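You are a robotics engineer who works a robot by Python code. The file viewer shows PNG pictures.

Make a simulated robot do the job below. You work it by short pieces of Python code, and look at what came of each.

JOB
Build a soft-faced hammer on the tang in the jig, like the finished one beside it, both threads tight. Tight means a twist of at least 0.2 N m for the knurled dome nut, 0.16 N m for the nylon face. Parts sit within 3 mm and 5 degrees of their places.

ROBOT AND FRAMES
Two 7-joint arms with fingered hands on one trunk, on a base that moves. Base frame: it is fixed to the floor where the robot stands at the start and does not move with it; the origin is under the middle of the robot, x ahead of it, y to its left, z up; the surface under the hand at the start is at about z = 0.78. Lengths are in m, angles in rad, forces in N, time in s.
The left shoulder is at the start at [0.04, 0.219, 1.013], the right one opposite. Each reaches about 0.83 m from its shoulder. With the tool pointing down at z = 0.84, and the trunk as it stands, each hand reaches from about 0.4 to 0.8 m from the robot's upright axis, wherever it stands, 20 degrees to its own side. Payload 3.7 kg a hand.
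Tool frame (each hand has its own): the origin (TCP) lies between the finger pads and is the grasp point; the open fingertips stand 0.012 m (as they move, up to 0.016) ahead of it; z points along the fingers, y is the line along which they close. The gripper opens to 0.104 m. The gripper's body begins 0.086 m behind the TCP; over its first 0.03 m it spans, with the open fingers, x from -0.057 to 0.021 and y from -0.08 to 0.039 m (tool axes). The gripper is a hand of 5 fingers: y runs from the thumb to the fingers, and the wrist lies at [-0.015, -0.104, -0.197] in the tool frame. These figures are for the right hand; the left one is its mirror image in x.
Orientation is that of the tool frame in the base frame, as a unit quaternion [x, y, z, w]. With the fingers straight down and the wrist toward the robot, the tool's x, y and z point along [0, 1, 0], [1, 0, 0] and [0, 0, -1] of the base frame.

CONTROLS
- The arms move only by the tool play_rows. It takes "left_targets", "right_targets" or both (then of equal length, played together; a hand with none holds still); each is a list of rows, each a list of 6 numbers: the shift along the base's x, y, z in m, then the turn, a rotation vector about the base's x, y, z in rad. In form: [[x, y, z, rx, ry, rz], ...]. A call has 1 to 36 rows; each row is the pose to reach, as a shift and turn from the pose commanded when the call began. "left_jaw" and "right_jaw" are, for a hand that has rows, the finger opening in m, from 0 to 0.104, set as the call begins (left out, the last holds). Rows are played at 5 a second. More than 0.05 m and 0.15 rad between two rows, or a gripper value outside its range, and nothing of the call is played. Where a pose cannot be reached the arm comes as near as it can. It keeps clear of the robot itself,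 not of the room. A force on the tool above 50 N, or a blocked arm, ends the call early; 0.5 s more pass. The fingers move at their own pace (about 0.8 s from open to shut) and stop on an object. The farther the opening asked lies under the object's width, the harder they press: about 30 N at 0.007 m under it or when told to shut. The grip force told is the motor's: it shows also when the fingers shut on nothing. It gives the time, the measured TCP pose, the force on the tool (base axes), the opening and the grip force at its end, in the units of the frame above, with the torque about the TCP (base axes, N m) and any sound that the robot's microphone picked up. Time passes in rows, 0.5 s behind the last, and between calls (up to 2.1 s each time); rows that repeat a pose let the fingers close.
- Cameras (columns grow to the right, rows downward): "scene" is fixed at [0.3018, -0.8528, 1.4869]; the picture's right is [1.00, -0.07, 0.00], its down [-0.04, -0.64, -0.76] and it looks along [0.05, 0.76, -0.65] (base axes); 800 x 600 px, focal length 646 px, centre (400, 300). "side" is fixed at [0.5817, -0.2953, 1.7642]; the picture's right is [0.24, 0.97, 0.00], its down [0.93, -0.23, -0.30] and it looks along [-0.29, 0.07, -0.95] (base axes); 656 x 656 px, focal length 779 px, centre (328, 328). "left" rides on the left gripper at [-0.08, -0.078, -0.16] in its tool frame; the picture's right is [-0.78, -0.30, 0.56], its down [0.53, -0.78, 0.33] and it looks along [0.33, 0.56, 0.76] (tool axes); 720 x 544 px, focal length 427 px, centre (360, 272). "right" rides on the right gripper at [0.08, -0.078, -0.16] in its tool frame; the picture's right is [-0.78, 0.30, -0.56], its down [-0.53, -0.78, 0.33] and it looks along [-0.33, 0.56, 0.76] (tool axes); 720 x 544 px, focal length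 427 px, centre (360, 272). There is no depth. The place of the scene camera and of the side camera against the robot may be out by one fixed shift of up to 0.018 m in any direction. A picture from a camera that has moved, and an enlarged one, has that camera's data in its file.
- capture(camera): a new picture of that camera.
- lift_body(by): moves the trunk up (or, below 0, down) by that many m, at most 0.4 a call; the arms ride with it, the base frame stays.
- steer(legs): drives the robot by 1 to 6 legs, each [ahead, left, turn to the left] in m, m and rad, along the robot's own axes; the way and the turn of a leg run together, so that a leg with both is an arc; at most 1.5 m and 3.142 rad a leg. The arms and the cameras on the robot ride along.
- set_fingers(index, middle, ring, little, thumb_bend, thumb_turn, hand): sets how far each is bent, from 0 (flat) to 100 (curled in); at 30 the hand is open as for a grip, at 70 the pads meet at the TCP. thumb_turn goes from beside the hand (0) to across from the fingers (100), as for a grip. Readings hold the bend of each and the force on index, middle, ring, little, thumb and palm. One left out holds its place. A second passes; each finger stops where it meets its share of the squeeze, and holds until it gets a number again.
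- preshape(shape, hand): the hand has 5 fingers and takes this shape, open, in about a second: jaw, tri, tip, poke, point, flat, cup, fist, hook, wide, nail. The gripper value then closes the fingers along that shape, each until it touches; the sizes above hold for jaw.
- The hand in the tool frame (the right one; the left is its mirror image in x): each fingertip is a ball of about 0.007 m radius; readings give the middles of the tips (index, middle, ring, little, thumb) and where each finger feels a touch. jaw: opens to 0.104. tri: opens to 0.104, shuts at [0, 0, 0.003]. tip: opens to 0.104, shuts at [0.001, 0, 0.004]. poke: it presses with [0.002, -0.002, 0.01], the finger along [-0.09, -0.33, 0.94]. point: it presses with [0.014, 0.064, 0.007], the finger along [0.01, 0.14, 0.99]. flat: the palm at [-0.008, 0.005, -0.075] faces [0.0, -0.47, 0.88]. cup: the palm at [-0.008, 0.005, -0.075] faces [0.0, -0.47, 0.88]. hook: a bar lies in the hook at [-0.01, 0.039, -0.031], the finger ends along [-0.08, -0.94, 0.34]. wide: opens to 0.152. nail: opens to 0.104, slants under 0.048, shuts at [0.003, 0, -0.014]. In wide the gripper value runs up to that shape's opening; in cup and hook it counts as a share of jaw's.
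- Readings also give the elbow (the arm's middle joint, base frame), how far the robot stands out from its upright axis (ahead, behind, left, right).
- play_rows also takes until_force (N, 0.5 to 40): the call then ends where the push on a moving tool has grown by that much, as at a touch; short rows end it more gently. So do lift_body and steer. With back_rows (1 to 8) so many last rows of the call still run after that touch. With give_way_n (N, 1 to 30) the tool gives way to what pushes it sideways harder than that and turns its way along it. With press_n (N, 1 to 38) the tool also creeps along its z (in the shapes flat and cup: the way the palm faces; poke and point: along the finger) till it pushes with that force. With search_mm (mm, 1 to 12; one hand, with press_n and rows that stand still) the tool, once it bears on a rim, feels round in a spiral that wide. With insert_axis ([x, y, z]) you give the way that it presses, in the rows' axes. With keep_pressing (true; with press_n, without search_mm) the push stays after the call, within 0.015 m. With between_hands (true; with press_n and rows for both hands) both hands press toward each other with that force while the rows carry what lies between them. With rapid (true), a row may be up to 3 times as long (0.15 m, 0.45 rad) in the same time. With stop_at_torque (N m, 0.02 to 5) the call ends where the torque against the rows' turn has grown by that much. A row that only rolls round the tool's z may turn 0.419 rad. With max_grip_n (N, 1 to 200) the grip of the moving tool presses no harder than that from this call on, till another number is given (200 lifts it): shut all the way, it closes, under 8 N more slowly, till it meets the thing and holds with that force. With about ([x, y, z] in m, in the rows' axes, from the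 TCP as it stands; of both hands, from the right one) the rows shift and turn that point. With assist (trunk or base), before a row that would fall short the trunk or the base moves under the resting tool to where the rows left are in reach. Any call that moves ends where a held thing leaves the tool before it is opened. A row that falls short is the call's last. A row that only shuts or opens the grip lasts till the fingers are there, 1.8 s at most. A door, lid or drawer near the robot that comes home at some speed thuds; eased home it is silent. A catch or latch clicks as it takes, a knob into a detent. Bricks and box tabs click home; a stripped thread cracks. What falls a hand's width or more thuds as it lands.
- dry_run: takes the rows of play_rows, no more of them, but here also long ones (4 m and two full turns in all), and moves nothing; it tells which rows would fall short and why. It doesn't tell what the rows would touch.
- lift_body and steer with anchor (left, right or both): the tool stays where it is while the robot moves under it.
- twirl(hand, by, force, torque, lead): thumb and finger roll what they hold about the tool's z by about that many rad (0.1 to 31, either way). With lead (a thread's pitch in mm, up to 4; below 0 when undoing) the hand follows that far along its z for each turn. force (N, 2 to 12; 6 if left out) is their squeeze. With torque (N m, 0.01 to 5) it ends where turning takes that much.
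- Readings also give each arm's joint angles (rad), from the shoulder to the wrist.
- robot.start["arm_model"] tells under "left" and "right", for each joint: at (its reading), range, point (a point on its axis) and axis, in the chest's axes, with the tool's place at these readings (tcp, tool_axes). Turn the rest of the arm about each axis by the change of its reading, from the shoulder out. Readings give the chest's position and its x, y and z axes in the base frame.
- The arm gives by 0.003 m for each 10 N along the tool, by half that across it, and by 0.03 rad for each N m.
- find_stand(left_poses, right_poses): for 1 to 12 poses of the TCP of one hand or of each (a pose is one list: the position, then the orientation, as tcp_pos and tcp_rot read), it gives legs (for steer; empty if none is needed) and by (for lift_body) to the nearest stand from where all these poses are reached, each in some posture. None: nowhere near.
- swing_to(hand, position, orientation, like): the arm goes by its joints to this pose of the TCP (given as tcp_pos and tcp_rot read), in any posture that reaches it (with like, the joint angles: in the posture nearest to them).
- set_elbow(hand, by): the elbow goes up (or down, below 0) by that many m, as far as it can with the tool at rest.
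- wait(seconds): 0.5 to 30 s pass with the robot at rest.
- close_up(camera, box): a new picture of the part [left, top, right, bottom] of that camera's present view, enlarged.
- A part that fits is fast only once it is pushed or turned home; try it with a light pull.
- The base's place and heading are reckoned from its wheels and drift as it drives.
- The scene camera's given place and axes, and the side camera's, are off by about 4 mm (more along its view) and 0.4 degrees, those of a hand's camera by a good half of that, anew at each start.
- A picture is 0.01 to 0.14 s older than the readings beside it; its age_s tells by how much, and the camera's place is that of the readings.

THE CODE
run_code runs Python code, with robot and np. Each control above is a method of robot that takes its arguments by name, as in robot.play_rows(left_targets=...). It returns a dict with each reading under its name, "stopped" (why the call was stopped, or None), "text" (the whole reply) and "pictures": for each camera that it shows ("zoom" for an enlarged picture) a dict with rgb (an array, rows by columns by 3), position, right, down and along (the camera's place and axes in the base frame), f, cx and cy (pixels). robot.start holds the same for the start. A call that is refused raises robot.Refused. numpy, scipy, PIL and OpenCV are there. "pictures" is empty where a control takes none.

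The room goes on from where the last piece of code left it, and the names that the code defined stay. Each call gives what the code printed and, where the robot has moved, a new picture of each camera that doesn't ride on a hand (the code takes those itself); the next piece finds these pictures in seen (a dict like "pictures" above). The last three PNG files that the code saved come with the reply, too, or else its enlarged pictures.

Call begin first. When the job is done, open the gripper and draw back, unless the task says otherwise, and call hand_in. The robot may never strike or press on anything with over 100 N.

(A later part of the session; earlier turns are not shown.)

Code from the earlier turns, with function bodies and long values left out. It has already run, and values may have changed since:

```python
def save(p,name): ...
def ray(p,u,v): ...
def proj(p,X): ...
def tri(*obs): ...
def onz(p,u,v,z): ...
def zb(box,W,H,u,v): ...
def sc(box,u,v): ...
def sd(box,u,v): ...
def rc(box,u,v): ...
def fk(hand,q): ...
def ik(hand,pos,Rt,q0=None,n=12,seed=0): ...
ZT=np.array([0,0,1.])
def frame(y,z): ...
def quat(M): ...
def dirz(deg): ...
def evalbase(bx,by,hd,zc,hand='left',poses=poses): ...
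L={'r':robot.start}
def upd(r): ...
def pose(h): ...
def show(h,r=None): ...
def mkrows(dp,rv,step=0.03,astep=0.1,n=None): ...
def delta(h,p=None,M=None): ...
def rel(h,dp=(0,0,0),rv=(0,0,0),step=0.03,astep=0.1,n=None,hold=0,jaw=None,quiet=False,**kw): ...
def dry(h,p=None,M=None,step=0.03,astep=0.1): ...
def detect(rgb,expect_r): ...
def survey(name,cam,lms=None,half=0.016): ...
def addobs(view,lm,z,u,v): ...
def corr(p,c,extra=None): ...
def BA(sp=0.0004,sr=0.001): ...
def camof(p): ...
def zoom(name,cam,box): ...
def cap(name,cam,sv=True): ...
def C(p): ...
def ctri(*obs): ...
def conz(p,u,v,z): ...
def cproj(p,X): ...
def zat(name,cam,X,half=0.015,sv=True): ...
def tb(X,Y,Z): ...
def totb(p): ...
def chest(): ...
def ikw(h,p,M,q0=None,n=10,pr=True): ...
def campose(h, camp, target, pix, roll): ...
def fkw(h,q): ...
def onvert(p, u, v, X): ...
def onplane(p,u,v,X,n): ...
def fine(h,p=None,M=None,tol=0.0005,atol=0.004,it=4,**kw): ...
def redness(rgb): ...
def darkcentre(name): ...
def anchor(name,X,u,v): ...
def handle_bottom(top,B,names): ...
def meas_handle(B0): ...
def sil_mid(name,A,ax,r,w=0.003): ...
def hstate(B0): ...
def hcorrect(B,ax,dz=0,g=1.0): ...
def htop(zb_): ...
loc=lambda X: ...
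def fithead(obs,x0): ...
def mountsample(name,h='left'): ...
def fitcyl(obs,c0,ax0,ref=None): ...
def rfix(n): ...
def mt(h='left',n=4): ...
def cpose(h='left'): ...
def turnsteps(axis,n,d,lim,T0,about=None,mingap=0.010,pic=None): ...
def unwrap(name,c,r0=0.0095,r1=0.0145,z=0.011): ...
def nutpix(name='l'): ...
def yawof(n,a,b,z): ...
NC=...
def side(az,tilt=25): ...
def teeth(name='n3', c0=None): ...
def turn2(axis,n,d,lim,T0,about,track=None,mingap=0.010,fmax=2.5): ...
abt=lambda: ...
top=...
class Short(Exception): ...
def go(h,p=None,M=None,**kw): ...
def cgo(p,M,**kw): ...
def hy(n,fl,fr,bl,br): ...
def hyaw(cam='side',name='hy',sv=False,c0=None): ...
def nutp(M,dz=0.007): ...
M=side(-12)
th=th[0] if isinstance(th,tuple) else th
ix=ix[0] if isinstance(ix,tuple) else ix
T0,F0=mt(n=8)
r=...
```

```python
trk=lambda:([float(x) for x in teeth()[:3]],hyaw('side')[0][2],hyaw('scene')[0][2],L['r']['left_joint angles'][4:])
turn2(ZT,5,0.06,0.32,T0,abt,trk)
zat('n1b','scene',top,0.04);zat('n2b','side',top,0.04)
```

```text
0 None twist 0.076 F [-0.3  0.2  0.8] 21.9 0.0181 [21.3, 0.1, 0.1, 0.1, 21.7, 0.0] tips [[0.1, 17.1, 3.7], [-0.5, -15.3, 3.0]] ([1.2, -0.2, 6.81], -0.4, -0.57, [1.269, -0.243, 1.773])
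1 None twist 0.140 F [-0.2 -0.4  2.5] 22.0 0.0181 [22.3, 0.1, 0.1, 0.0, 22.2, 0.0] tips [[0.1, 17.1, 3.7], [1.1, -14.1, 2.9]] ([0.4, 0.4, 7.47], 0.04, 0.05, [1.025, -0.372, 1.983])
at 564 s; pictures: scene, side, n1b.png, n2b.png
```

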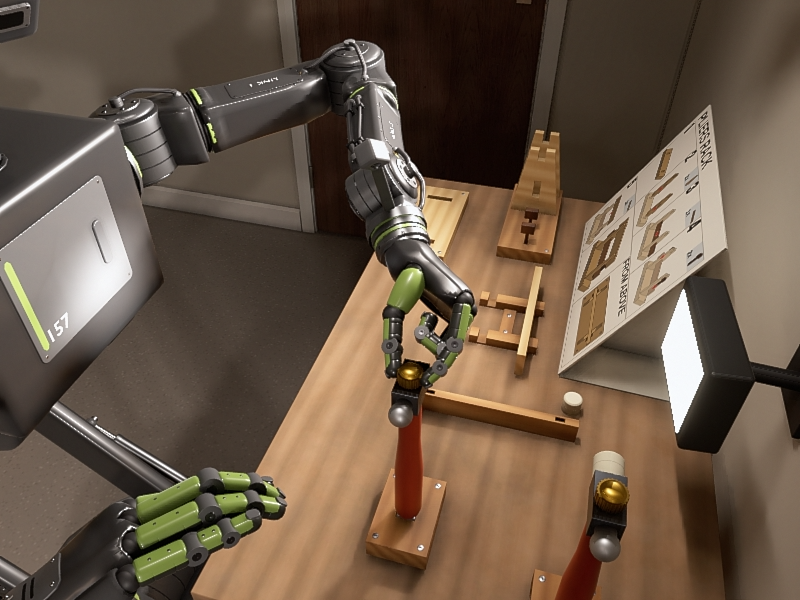

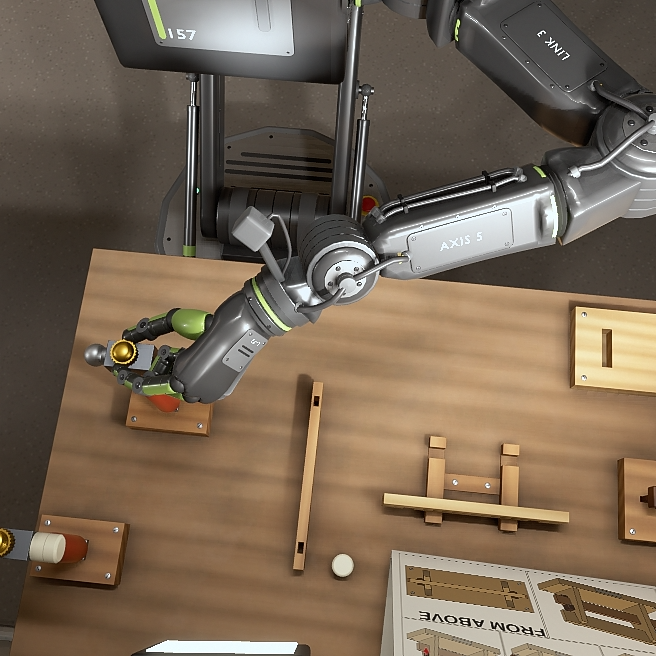

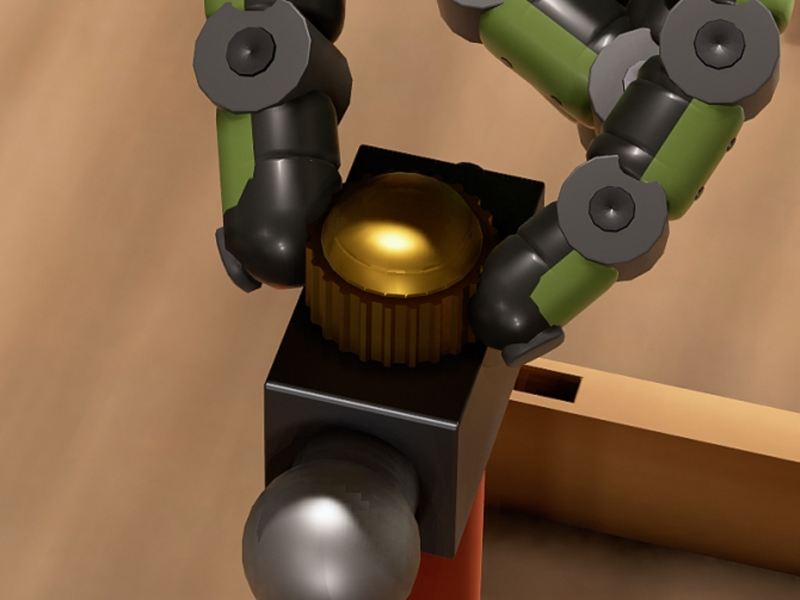

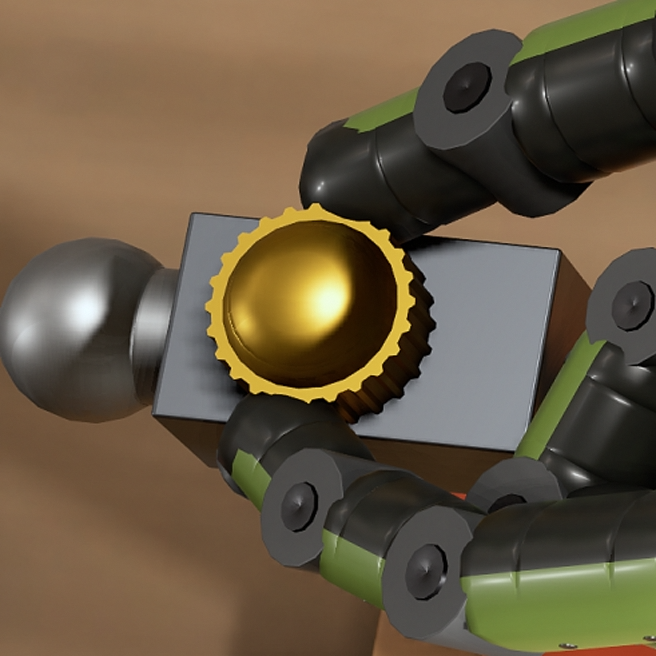

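```python
def turn3(axis,n,d,lim,T0,about,track=None,mingap=0.010,fmax=5,K=None,F=None):
    K=np.diag([0,0,0.00015]) if K is None else K
    F=np.array(L['r']['left_mean force']) if F is None and 'left_mean force' in L['r'] else np.zeros(3)
    for i in range(n):
        dp=np.clip(K@F,-0.0006,0.0006)
        r=rel('left',dp,np.array(axis)*d,n=2,hold=1,quiet=True,about=list(map(float,about())));Tq,F=mt(n=4);r2=L['r']
        t=-((Tq-T0)-np.cross(about(),F))@np.array(axis);ft=np.array(r2['left_fingertips'])[[0,4]]*1000
        print(i,r['stopped'],'twist %.3f'%t,'F',np.round(totb(F),1),r2['left_grip_force'],r2['left_finger_gap'],r2['left_finger forces'][0],r2['left_finger forces'][4],'tips',np.round(ft,1).tolist(),track() if track else '')
        if r['stopped'] or t>lim or np.linalg.norm(F)>fmax or np.linalg.norm(F[:2])>2.5 or r2['left_finger_gap']<mingap or r2['left_finger forces'][4]<4 or r2['left_finger forces'][0]<1: break
    return t,i
turn3(ZT,4,0.06,0.32,T0,abt,trk)
zat('n1b','scene',top,0.04);zat('n2b','side',top,0.04)
```

```text
0 None twist 0.183 F [-0.7 -0.4  1.2] 21.9 0.0181 22.7 23.3 tips [[0.1, 17.1, 3.7], [1.1, -14.1, 2.9]] ([0.8, 0.4, 7.99], 0.28, 0.21, [0.911, -0.464, 2.089])
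1 None twist 0.230 F [-1.4  0.1  0. ] 21.8 0.0181 22.6 24.0 tips [[0.1, 17.1, 3.7], [1.1, -14.1, 2.9]] ([1.4, -0.2, 10.11], 0.49, 0.44, [0.794, -0.564, 2.201])
2 None twist 0.222 F [-0.9 -0.2  0.2] 22.1 0.0181 22.2 23.2 tips [[0.1, 17.1, 3.7], [-0.8, -15.5, 2.9]] ([1.8, 0.0, 14.57], 0.52, -0.01, [0.709, -0.667, 2.288])
3 None twist 0.187 F [-0.8 -0.4 -0.1] 21.9 0.0181 21.9 22.8 tips [[0.1, 17.1, 3.7], [-0.1, -14.9, 3.5]] ([1.8, 0.6, 3.36], 0.57, 0.34, [0.641, -0.766, 2.363])
at 576 s; pictures: scene, side, n1b.png, n2b.png
```

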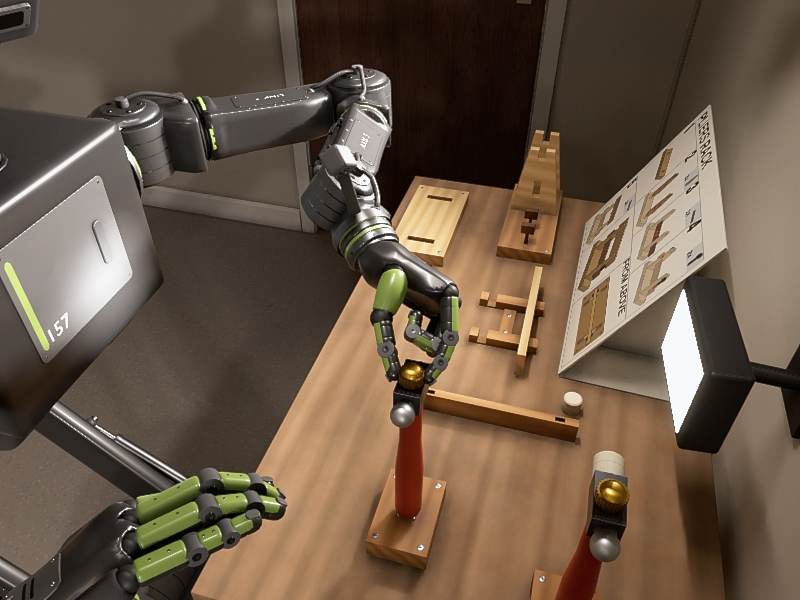

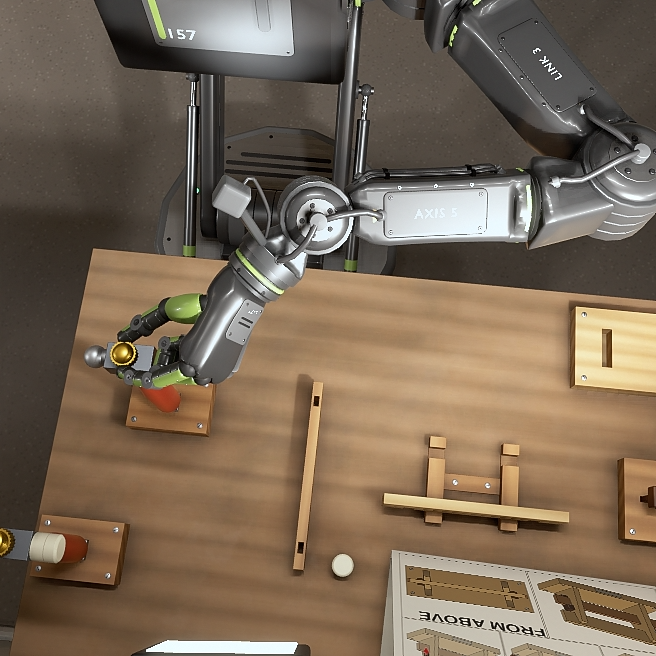

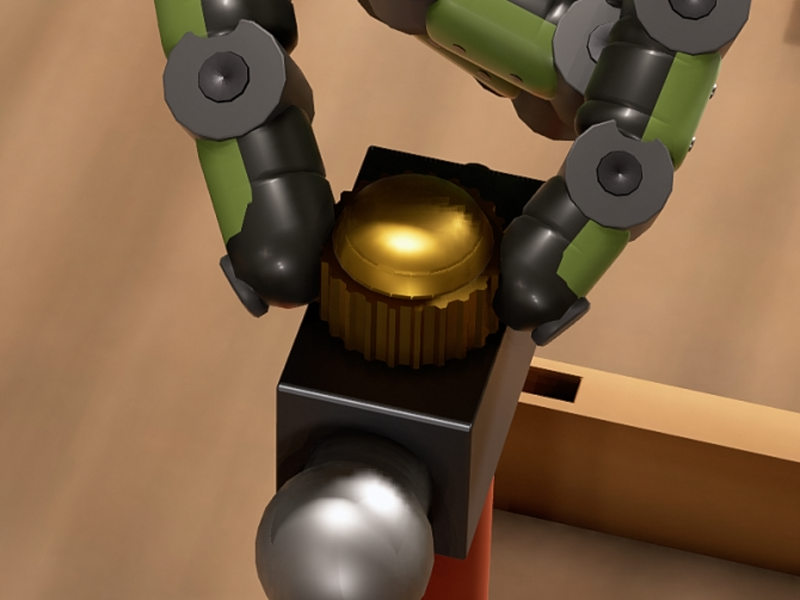

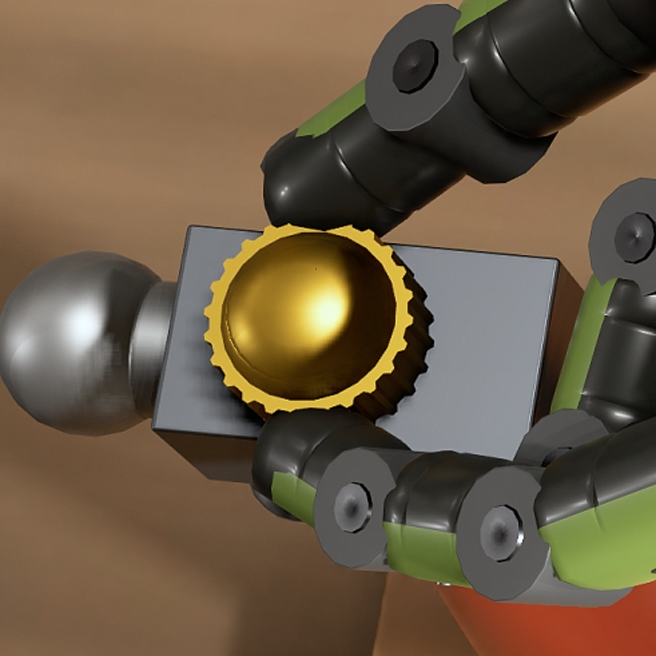

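```python
turn3(ZT,5,0.06,0.32,T0,abt,trk)
zat('n1b','scene',top,0.04);zat('n2b','side',top,0.04)
```

```text
0 None twist 0.213 F [-0.6 -0.1 -0.1] 21.9 0.0181 22.0 22.7 tips [[0.1, 17.1, 3.7], [-0.1, -14.9, 3.5]] ([1.6, 0.4, 6.75], 0.02, 0.32, [0.569, -0.857, 2.447])
1 None twist 0.175 F [-0.5 -0.6  0. ] 22.1 0.0181 21.9 22.6 tips [[0.1, 17.1, 3.7], [-0.1, -14.9, 3.5]] ([1.4, 1.2, 10.34], 0.05, 0.75, [0.527, -0.958, 2.503])
2 None twist 0.175 F [-0.6 -0.5  0.1] 22.4 0.019 21.6 22.3 tips [[0.1, 17.1, 3.7], [0.8, -16.1, 2.6]] ([1.8, 0.8, 12.98], 0.14, 0.52, [0.496, -1.054, 2.552])
3 None twist 0.163 F [-0.6 -0.2 -0.1] 21.7 0.0179 20.8 21.5 tips [[0.1, 17.1, 3.7], [0.0, -16.4, 3.0]] ([1.8, 0.4, 3.0], 0.16, 0.7, [0.468, -1.164, 2.599])
4 None twist 0.143 F [-0.6 -0.3 -0.1] 21.8 0.0179 20.5 21.1 tips [[0.1, 17.1, 3.7], [0.0, -16.4, 3.0]] ([1.8, 0.4, 6.71], 0.22, 0.84, [0.44, -1.257, 2.662])
at 590 s; pictures: scene, side, n1b.png, n2b.png
```

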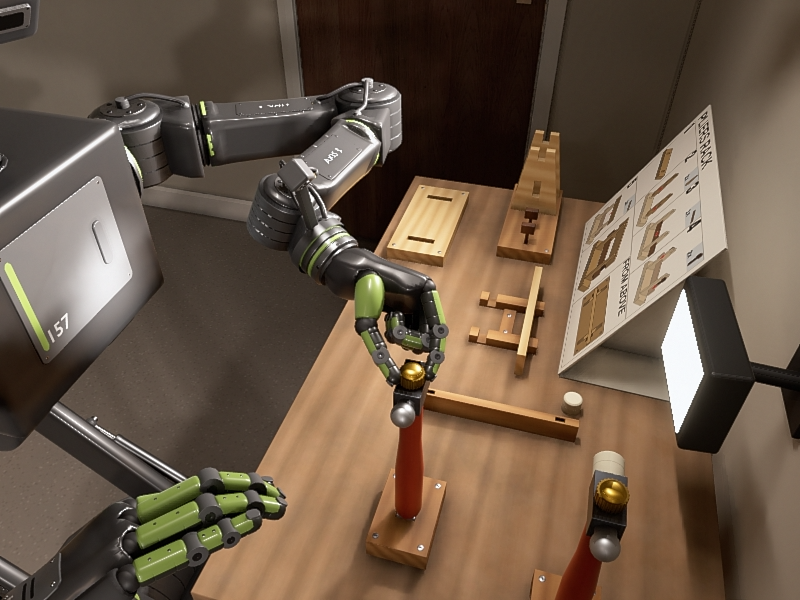

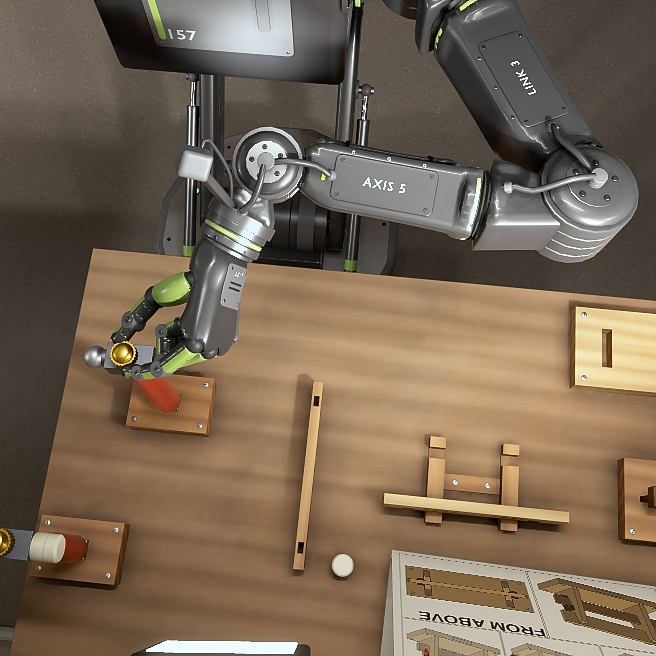

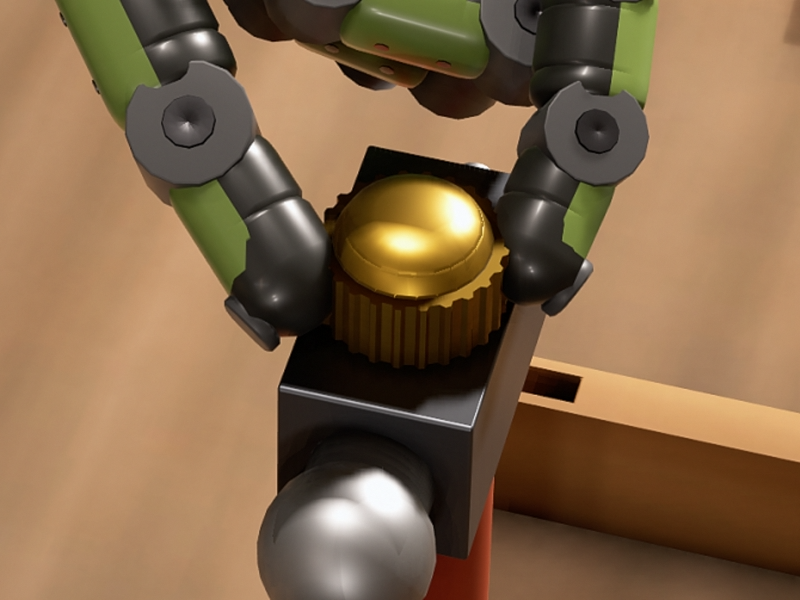

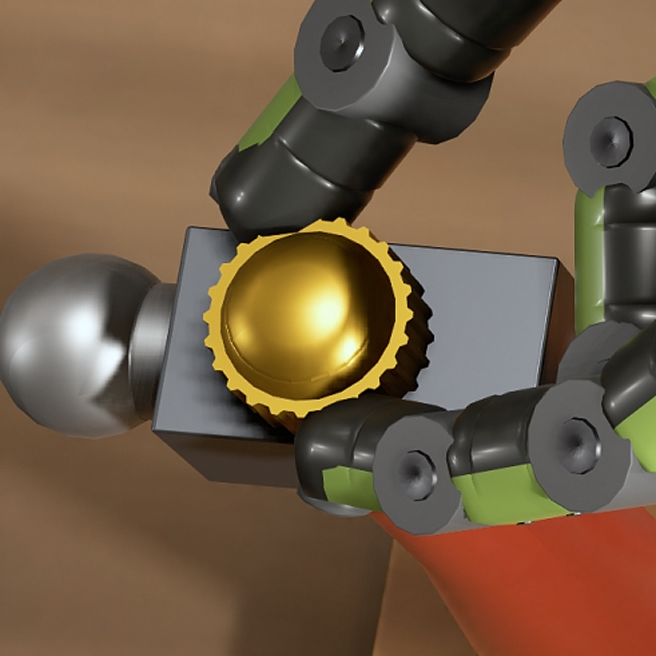

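```python
def release(back_axis,amt=0.06,jaw=0.04):
    rel('left',[0,0,0],np.array(back_axis)*amt,n=2,hold=1,quiet=True,about=list(map(float,abt())))
    rel('left',hold=5,n=1,jaw=0.0,max_grip_n=6,quiet=True)
    rel('left',hold=5,n=1,jaw=jaw)
def grip3(stages=(6,14,22),track=None):
    for g in stages:
        r=rel('left',hold=10,n=1,jaw=0.0,max_grip_n=g,quiet=True);Tq,F=mt(n=2)
        print(g,r['stopped'],np.round(Tq-T0,3),np.round(totb(F),1),L['r']['left_finger_gap'],L['r']['left_finger forces'],np.round(np.array(L['r']['left_fingertips'])[[0,4]]*1000,1).tolist(),track() if track else '')
        if np.linalg.norm(F)>3 or L['r']['left_finger_gap']<0.014: return False
    return True
release(-ZT,0.05)
print(teeth(),hyaw('side'),hyaw('scene'))
rel('left',[0,0,0.002],-ZT*np.radians(28),astep=0.07,about=list(map(float,abt())))
print(teeth(),hyaw('side'),hyaw('scene'))
zat('n1b','scene',top,0.04);zat('n2b','side',top,0.04)
```

```text
left t 594.4 stop: None | pos [ 0.343  -0.433   1.0338] rot [0.581, 0.613, -0.367, 0.39] F [-0.1, -0.1, -0.2] Tq [0.01, -0.01, -0.01] gap 0.0398 grip 0.1 ff [0.0, 0.0, 0.0, 0.0, 0.0, 0.0] q [1.557, 0.62, -1.47, 2.225, 0.459, -1.189, 2.625] elb [0.3157, 0.0278, 1.0795]
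(np.float64(0.2), np.float64(0.0), 6.08, np.float64(0.286)) ([0.38, -0.11, 0.55], 18.2) ([0.51, -0.24, 0.43], 23.7)
left t 596.4 stop: None | pos [ 0.3451 -0.4322  1.0376] rot [0.712, 0.454, -0.452, 0.287] F [-0.4, 0.2, 0.4] Tq [0.01, -0.04, 0.0] gap 0.0398 grip 0.0 ff [0.1, 0.0, 0.0, 0.0, 0.0, 0.0] q [1.726, 0.771, -1.67, 1.983, 1.063, -0.386, 1.953] elb [0.2957, 0.0749, 1.1164]
(np.float64(0.2), np.float64(0.0), 6.08, np.float64(0.286)) ([0.39, -0.13, 0.53], 17.6) ([0.54, -0.27, 0.52], 21.2)
at 596 s; pictures: scene, side, n1b.png, n2b.png
```

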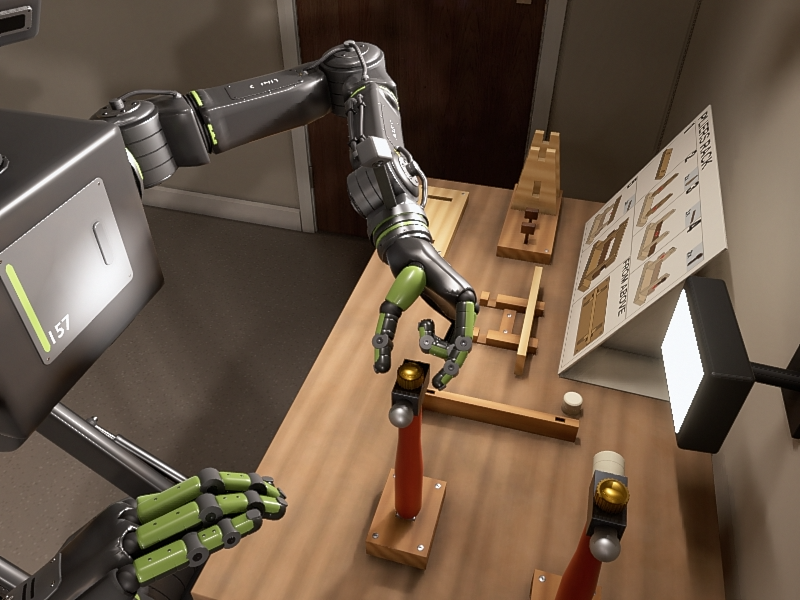

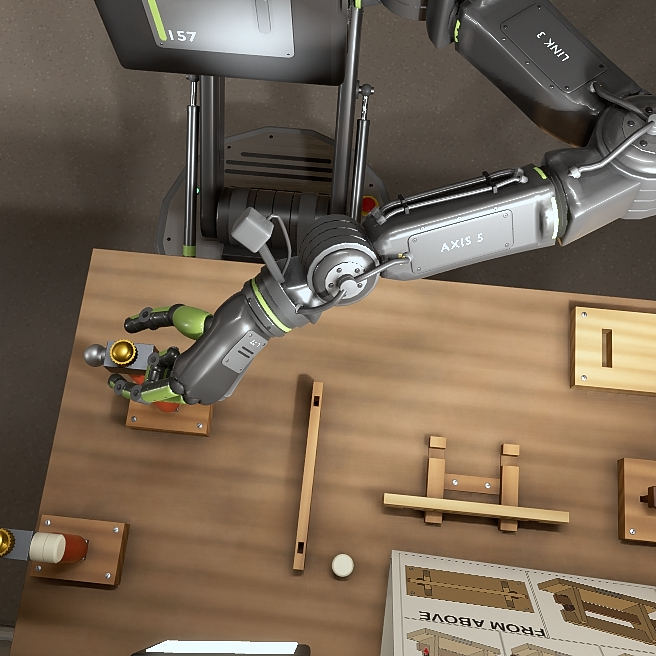

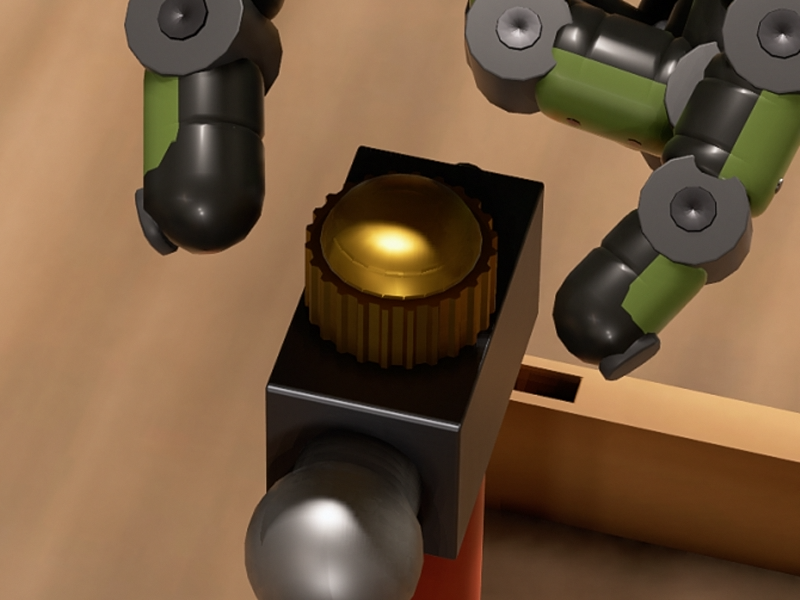

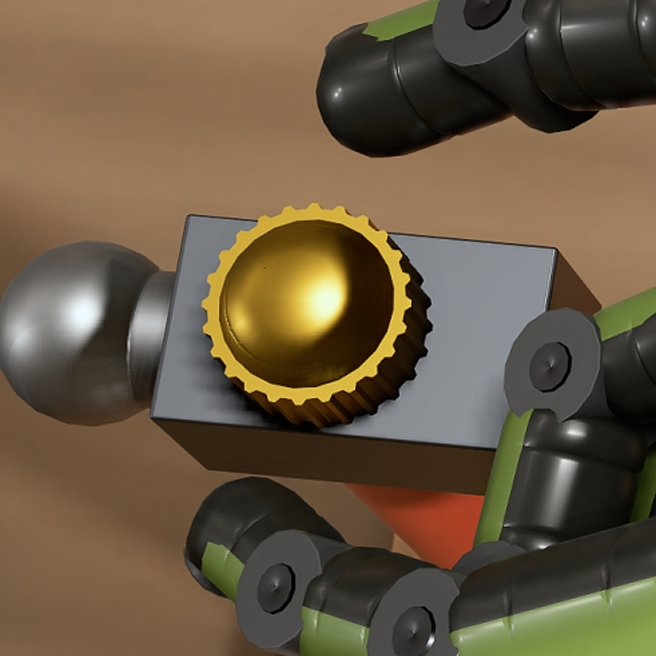

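```python
def tri3(*o):
    x=ctri(*o);return x[0] if isinstance(x,tuple) else x
th=tri3(('n1b',205,193),('n2b',378,95));ix=tri3(('n1b',607,312),('n2b',246,537));m_=totb((th+ix)/2-NC)*1000
print(np.round(totb(th-NC)*1000,1),np.round(totb(ix-NC)*1000,1),np.round(m_,1))
d=np.array([-0.6,-0.1,7.0])-m_;print(d);assert np.abs(d).max()<5
rel('left',tb(*d)/1000,n=3,hold=1,until_force=2)
T0,F0=mt(n=8);print(T0,F0)
if grip3((6,14,18),teeth): turn3(ZT,8,0.06,0.25,T0,abt,trk)
zat('n1b','scene',top,0.04);zat('n2b','side',top,0.04)
```

```text
[-27.3   3.1   8.5] [28.5 -2.6  8.5] [0.6 0.2 8.5]
[-1.2165 -0.321  -1.5028]
left t 598.1 stop: None | pos [ 0.3413 -0.432   1.0357] rot [0.712, 0.454, -0.452, 0.287] F [0.2, -0.8, -0.8] Tq [0.03, -0.01, 0.07] gap 0.0398 grip 0.0 ff [0.1, 0.0, 0.0, 0.0, 0.0, 0.0] q [1.714, 0.77, -1.66, 1.99, 1.042, -0.396, 1.969] elb [0.3001, 0.0715, 1.1124]
[-0.005   0.01    0.0013] [ 0.0062 -0.0263  0.0025]
6 None [-0.015 -0.01  -0.016] [ 0.2 -0.4  0.1] 0.0198 [5.7, 0.1, 0.0, 0.0, 5.5, 0.1] [[0.0, 18.1, 3.2], [0.3, -16.6, 3.6]] (np.float64(-0.4), np.float64(0.6), 6.08, np.float64(0.276))
14 None [-0.01  -0.02  -0.056] [ 0.7 -0.4  0.5] 0.0184 [14.1, 0.0, 0.0, 0.1, 13.8, 0.0] [[0.7, 16.4, 3.6], [0.2, -16.7, 3.1]] (np.float64(-0.4), np.float64(0.6), 6.28, np.float64(0.24))
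18 None [ 0.    -0.03  -0.051] [ 0.3 -0.2 -0.3] 0.0198 [18.0, 0.0, 0.0, 0.0, 17.8, 0.0] [[-3.9, 17.8, 3.8], [-1.5, -16.2, 3.0]] (np.float64(-0.2), np.float64(0.2), 6.5, np.float64(0.22))
0 None twist 0.105 F [ 0.3  0.2 -1.5] 18.7 0.0193 17.2 16.8 tips [[-3.9, 17.8, 3.8], [-3.1, -16.0, 3.1]] ([0.2, -0.2, 10.4], 1.39, 1.36, [0.897, -0.497, 2.1])
1 None twist 0.078 F [ 0.6  0.1 -0.1] 18.2 0.0193 17.1 16.7 tips [[-3.9, 17.8, 3.8], [-3.1, -16.0, 3.1]] ([0.0, -0.2, 14.23], 1.38, 0.88, [0.785, -0.59, 2.204])
2 None twist 0.059 F [ 0.2  0.1 -2.4] 17.7 0.0187 16.9 16.5 tips [[-3.9, 17.8, 3.8], [-3.1, -16.0, 3.1]] ([0.0, 0.0, 3.04], 1.38, 1.01, [0.707, -0.682, 2.304])
3 None twist 0.060 F [ 0.4  0.1 -1.6] 18.2 0.0187 16.9 16.5 tips [[-3.9, 17.8, 3.8], [-4.3, -15.9, 2.7]] ([-0.2, 0.2, 6.87], 0.67, 0.9, [0.635, -0.778, 2.379])
4 None twist 0.045 F [ 0.3  0.1 -0. ] 17.6 0.0187 16.9 16.8 tips [[-3.9, 17.8, 3.8], [-4.3, -15.9, 2.7]] ([0.4, -0.2, 10.69], 1.44, 1.32, [0.583, -0.88, 2.442])
5 None twist 0.053 F [0.6 0.3 0.1] 18.0 0.0192 17.1 16.5 tips [[-3.9, 17.8, 3.8], [-4.1, -16.0, 2.7]] ([-0.8, -0.2, 14.71], 1.14, 0.76, [0.527, -0.979, 2.505])
6 None twist 0.044 F [0.  0.3 0. ] 18.6 0.0188 17.3 16.9 tips [[-3.9, 17.8, 3.8], [-4.1, -16.0, 2.7]] ([-0.2, -0.2, 3.15], 0.61, 0.93, [0.497, -1.082, 2.553])
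7 None twist 0.050 F [ 0.2  0.3 -0.1] 17.9 0.019 17.4 17.1 tips [[-3.9, 17.8, 3.8], [-2.6, -15.7, 2.8]] ([0.0, 0.0, 6.25], 0.71, 1.24, [0.463, -1.18, 2.604])
at 637 s; pictures: scene, side, n1b.png, n2b.png
```

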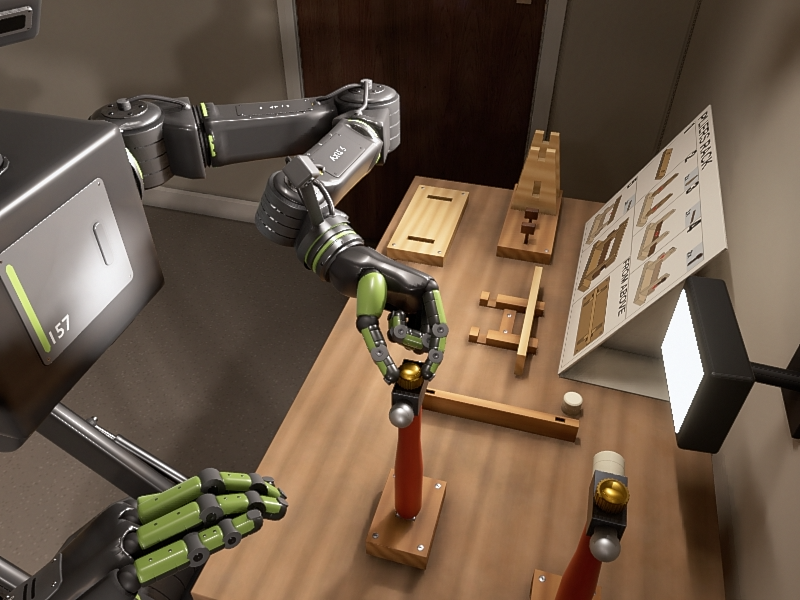

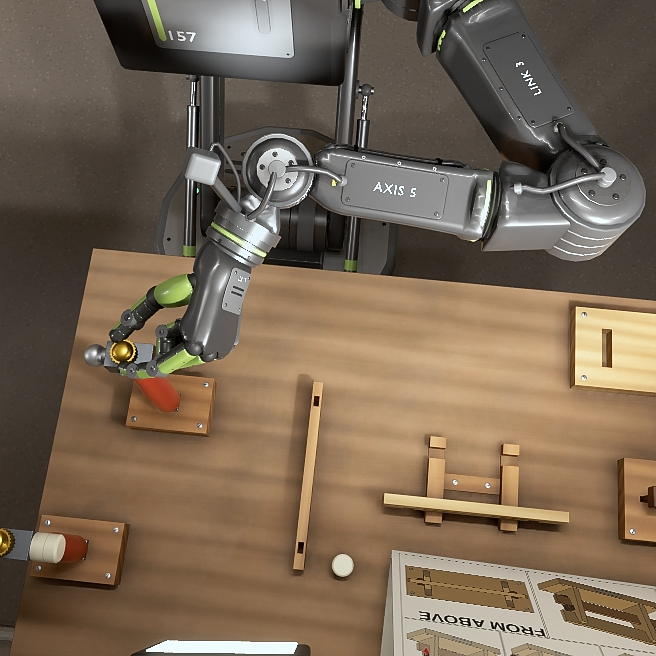

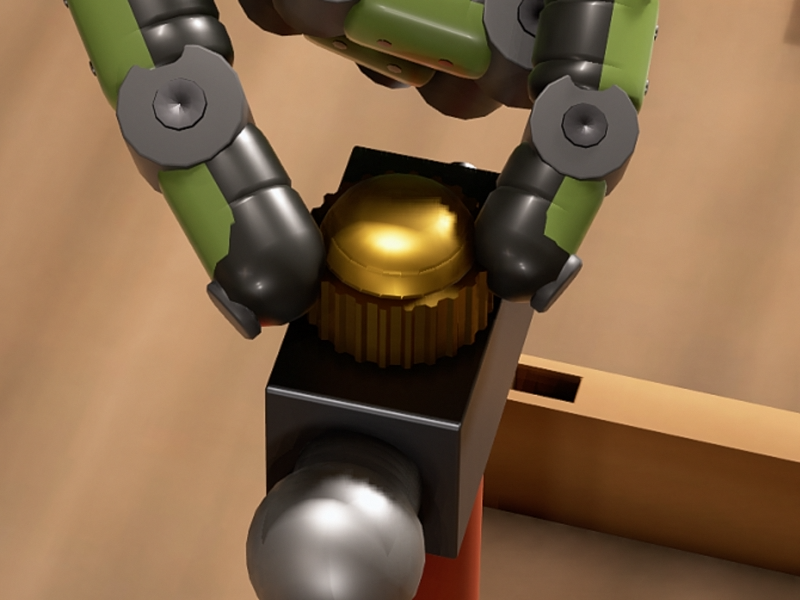

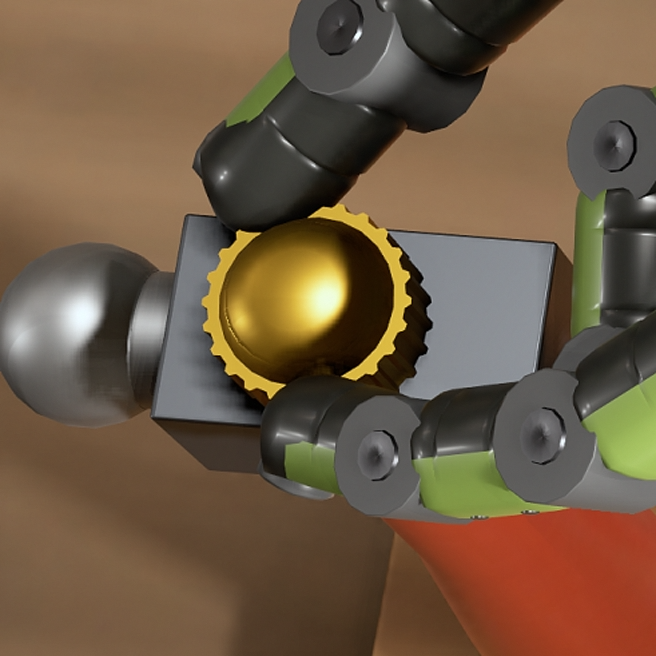

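```python
release(-ZT,0.02)
print(teeth(),hyaw('side'),hyaw('scene'))
rel('left',[0,0,0.05],step=0.012,quiet=True)
M=side(1,60);p=NC+[0,0,-0.012]-M@[0,0,0.0033]
dry('left',p-M[:,2]*0.07,M)
go('left',p-M[:,2]*0.07,M)
upd(robot.preshape(shape='tri',hand='left'))
rel('left',hold=4,n=1,jaw=0.048)
print(L['r']['left_fingertips'])
```

```text
left t 642.3 stop: None | pos [ 0.3419 -0.4307  1.0356] rot [0.59, 0.605, -0.372, 0.385] F [0.3, 0.4, 0.5] Tq [0.03, 0.04, 0.02] gap 0.038 grip 0.1 ff [0.1, 0.0, 0.1, 0.0, 0.1, 0.0] q [1.559, 0.635, -1.466, 2.225, 0.469, -1.148, 2.602] elb [0.3148, 0.0322, 1.0809]
(np.float64(0.2), np.float64(0.0), 7.79, np.float64(0.292)) ([0.39, -0.15, 1.16], 18.1) ([0.54, -0.19, 0.99], 23.9)
every row is in reach
left fingertips at the last pose, as now bent (base frame): [[0.377, -0.411, 1.077], [0.359, -0.37, 1.118], [0.362, -0.352, 1.115], [0.365, -0.34, 1.115], [0.325, -0.393, 1.077]]
left t 645.8 stop: None | pos [ 0.3521 -0.4     1.0811] rot [0.787, 0.56, -0.213, 0.147] F [0.4, -0.2, -0.4] Tq [0.02, 0.01, 0.0] gap 0.0379 grip 0.0 ff [0.0, 0.0, 0.0, 0.1, 0.1, 0.0] q [1.93, 0.6, -1.471, 1.881, 1.393, -1.173, 1.58] elb [0.3012, 0.027, 1.1836]
left t 648.8 stop: None | pos [ 0.3522 -0.4007  1.0807] rot [0.786, 0.561, -0.213, 0.149] F [-0.1, -0.4, 0.1] Tq [0.05, 0.02, -0.01] gap 0.0475 grip 0.0 ff [0.0, 0.0, 0.1, 0.0, 0.1, 0.1] q [1.93, 0.602, -1.471, 1.883, 1.389, -1.173, 1.583] elb [0.3036, 0.0284, 1.1818]
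[[-0.0081, 0.031, 0.0041], [0.009, 0.0313, 0.0041], [0.0246, -0.007, -0.0563], [0.0371, -0.0076, -0.0619], [0.0003, -0.0319, 0.003]]
at 649 s; pictures: scene, side, 1462_zoom.png, 1464_zoom.png, 1466_zoom.png
```

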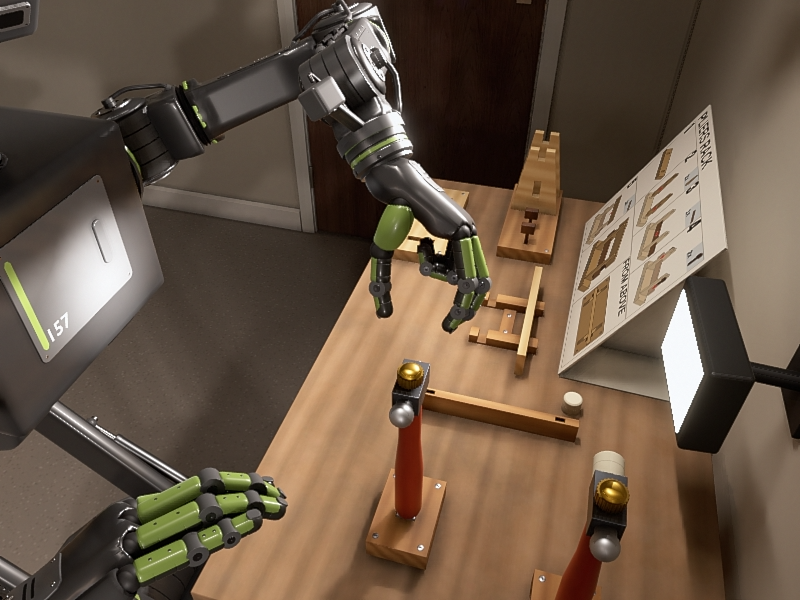

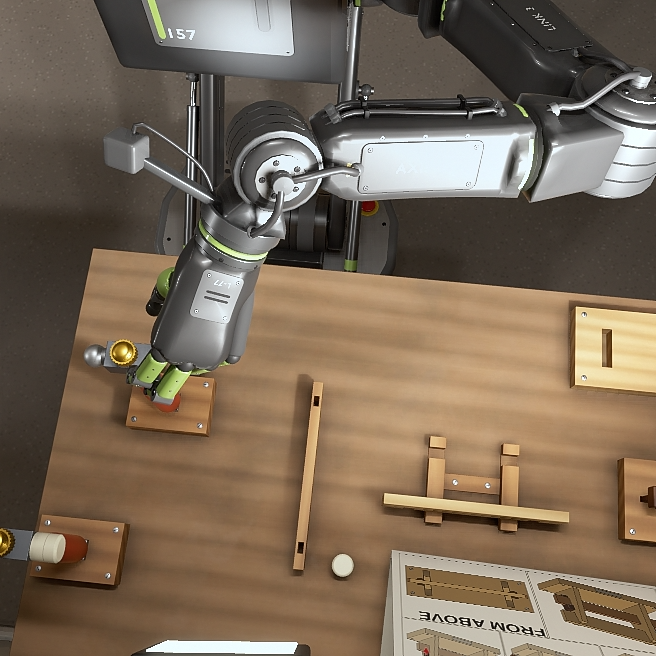

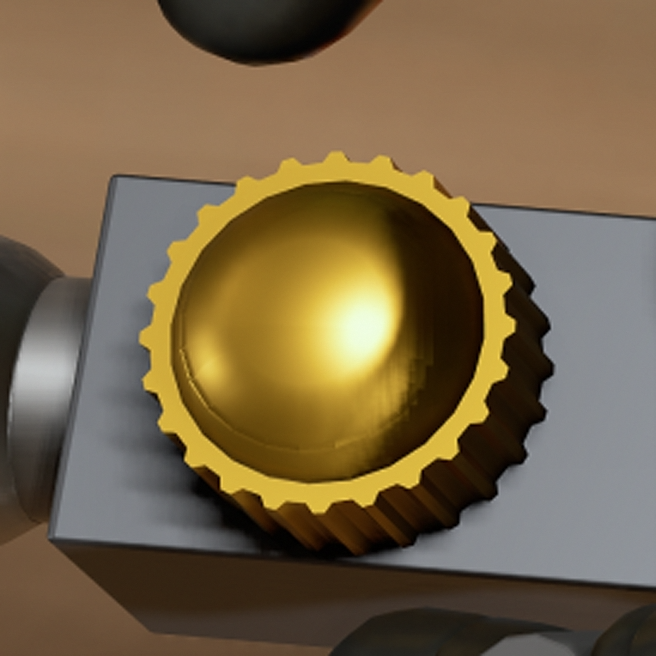

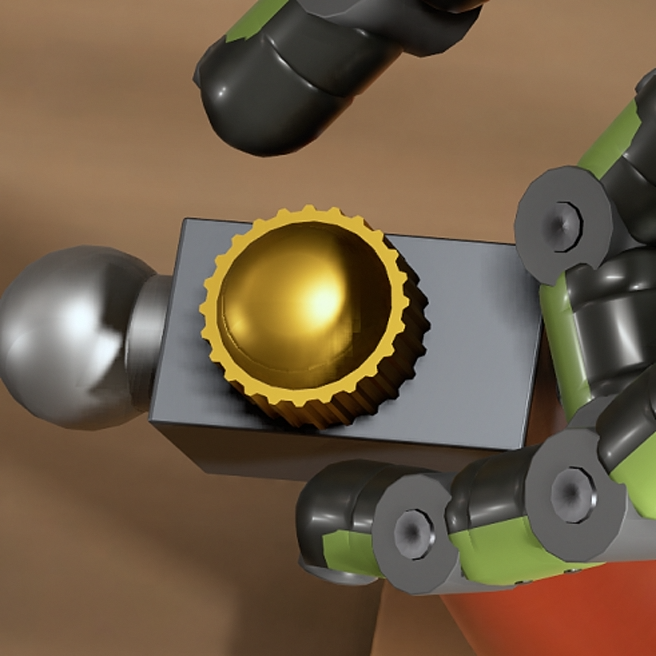

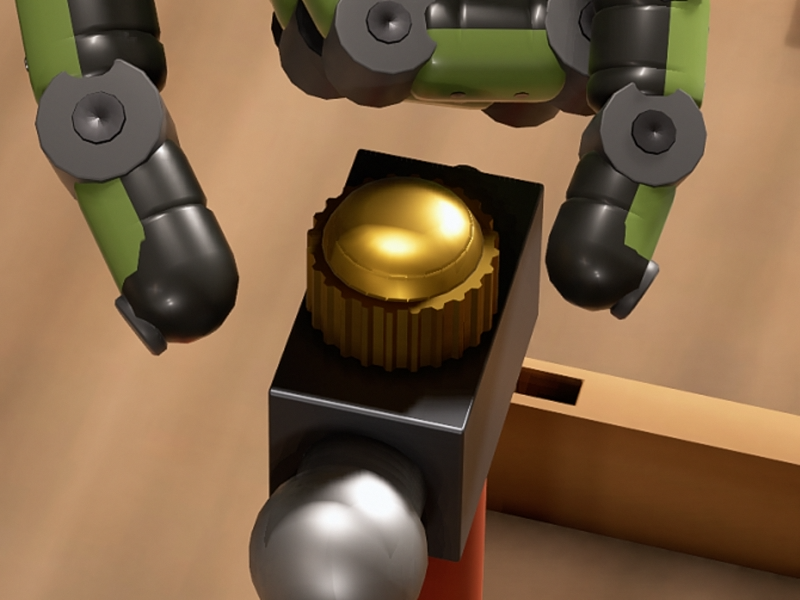

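```python
cgo(p-M[:,2]*0.03,M,step=0.012)
cgo(p,M,step=0.005,until_force=2.5)
zat('n1b','scene',top,0.045);zat('n2b','side',top,0.045);zat('n3b','right',top,0.045)
```

```text
left t 650.1 stop: None | pos [ 0.3482 -0.4171  1.0425] rot [0.787, 0.56, -0.209, 0.151] F [0.4, 0.1, -0.3] Tq [-0.01, 0.0, 0.0] gap 0.0475 grip 0.1 ff [0.0, 0.1, 0.0, 0.0, 0.0, 0.0] q [1.862, 0.56, -1.511, 1.913, 1.267, -1.136, 1.665] elb [0.3089, 0.0114, 1.169]
  cerr [-0.3 -1.1  2.8] [-0.0009  0.0024  0.0015]
left t 651.8 stop: None | pos [ 0.3414 -0.4344  1.0199] rot [0.787, 0.56, -0.209, 0.15] F [0.1, -0.8, -0.9] Tq [0.02, 0.0, 0.03] gap 0.0475 grip 0.0 ff [0.1, 0.0, 0.1, 0.1, 0.1, 0.0] q [1.82, 0.517, -1.534, 1.915, 1.192, -1.124, 1.723] elb [0.3139, -0.0059, 1.1565]
  cerr [ 0.   1.3 -1.4] [-0.0012  0.0025  0.0026]
at 652 s; pictures: scene, side, n1b.png, n2b.png, n3b.png
```

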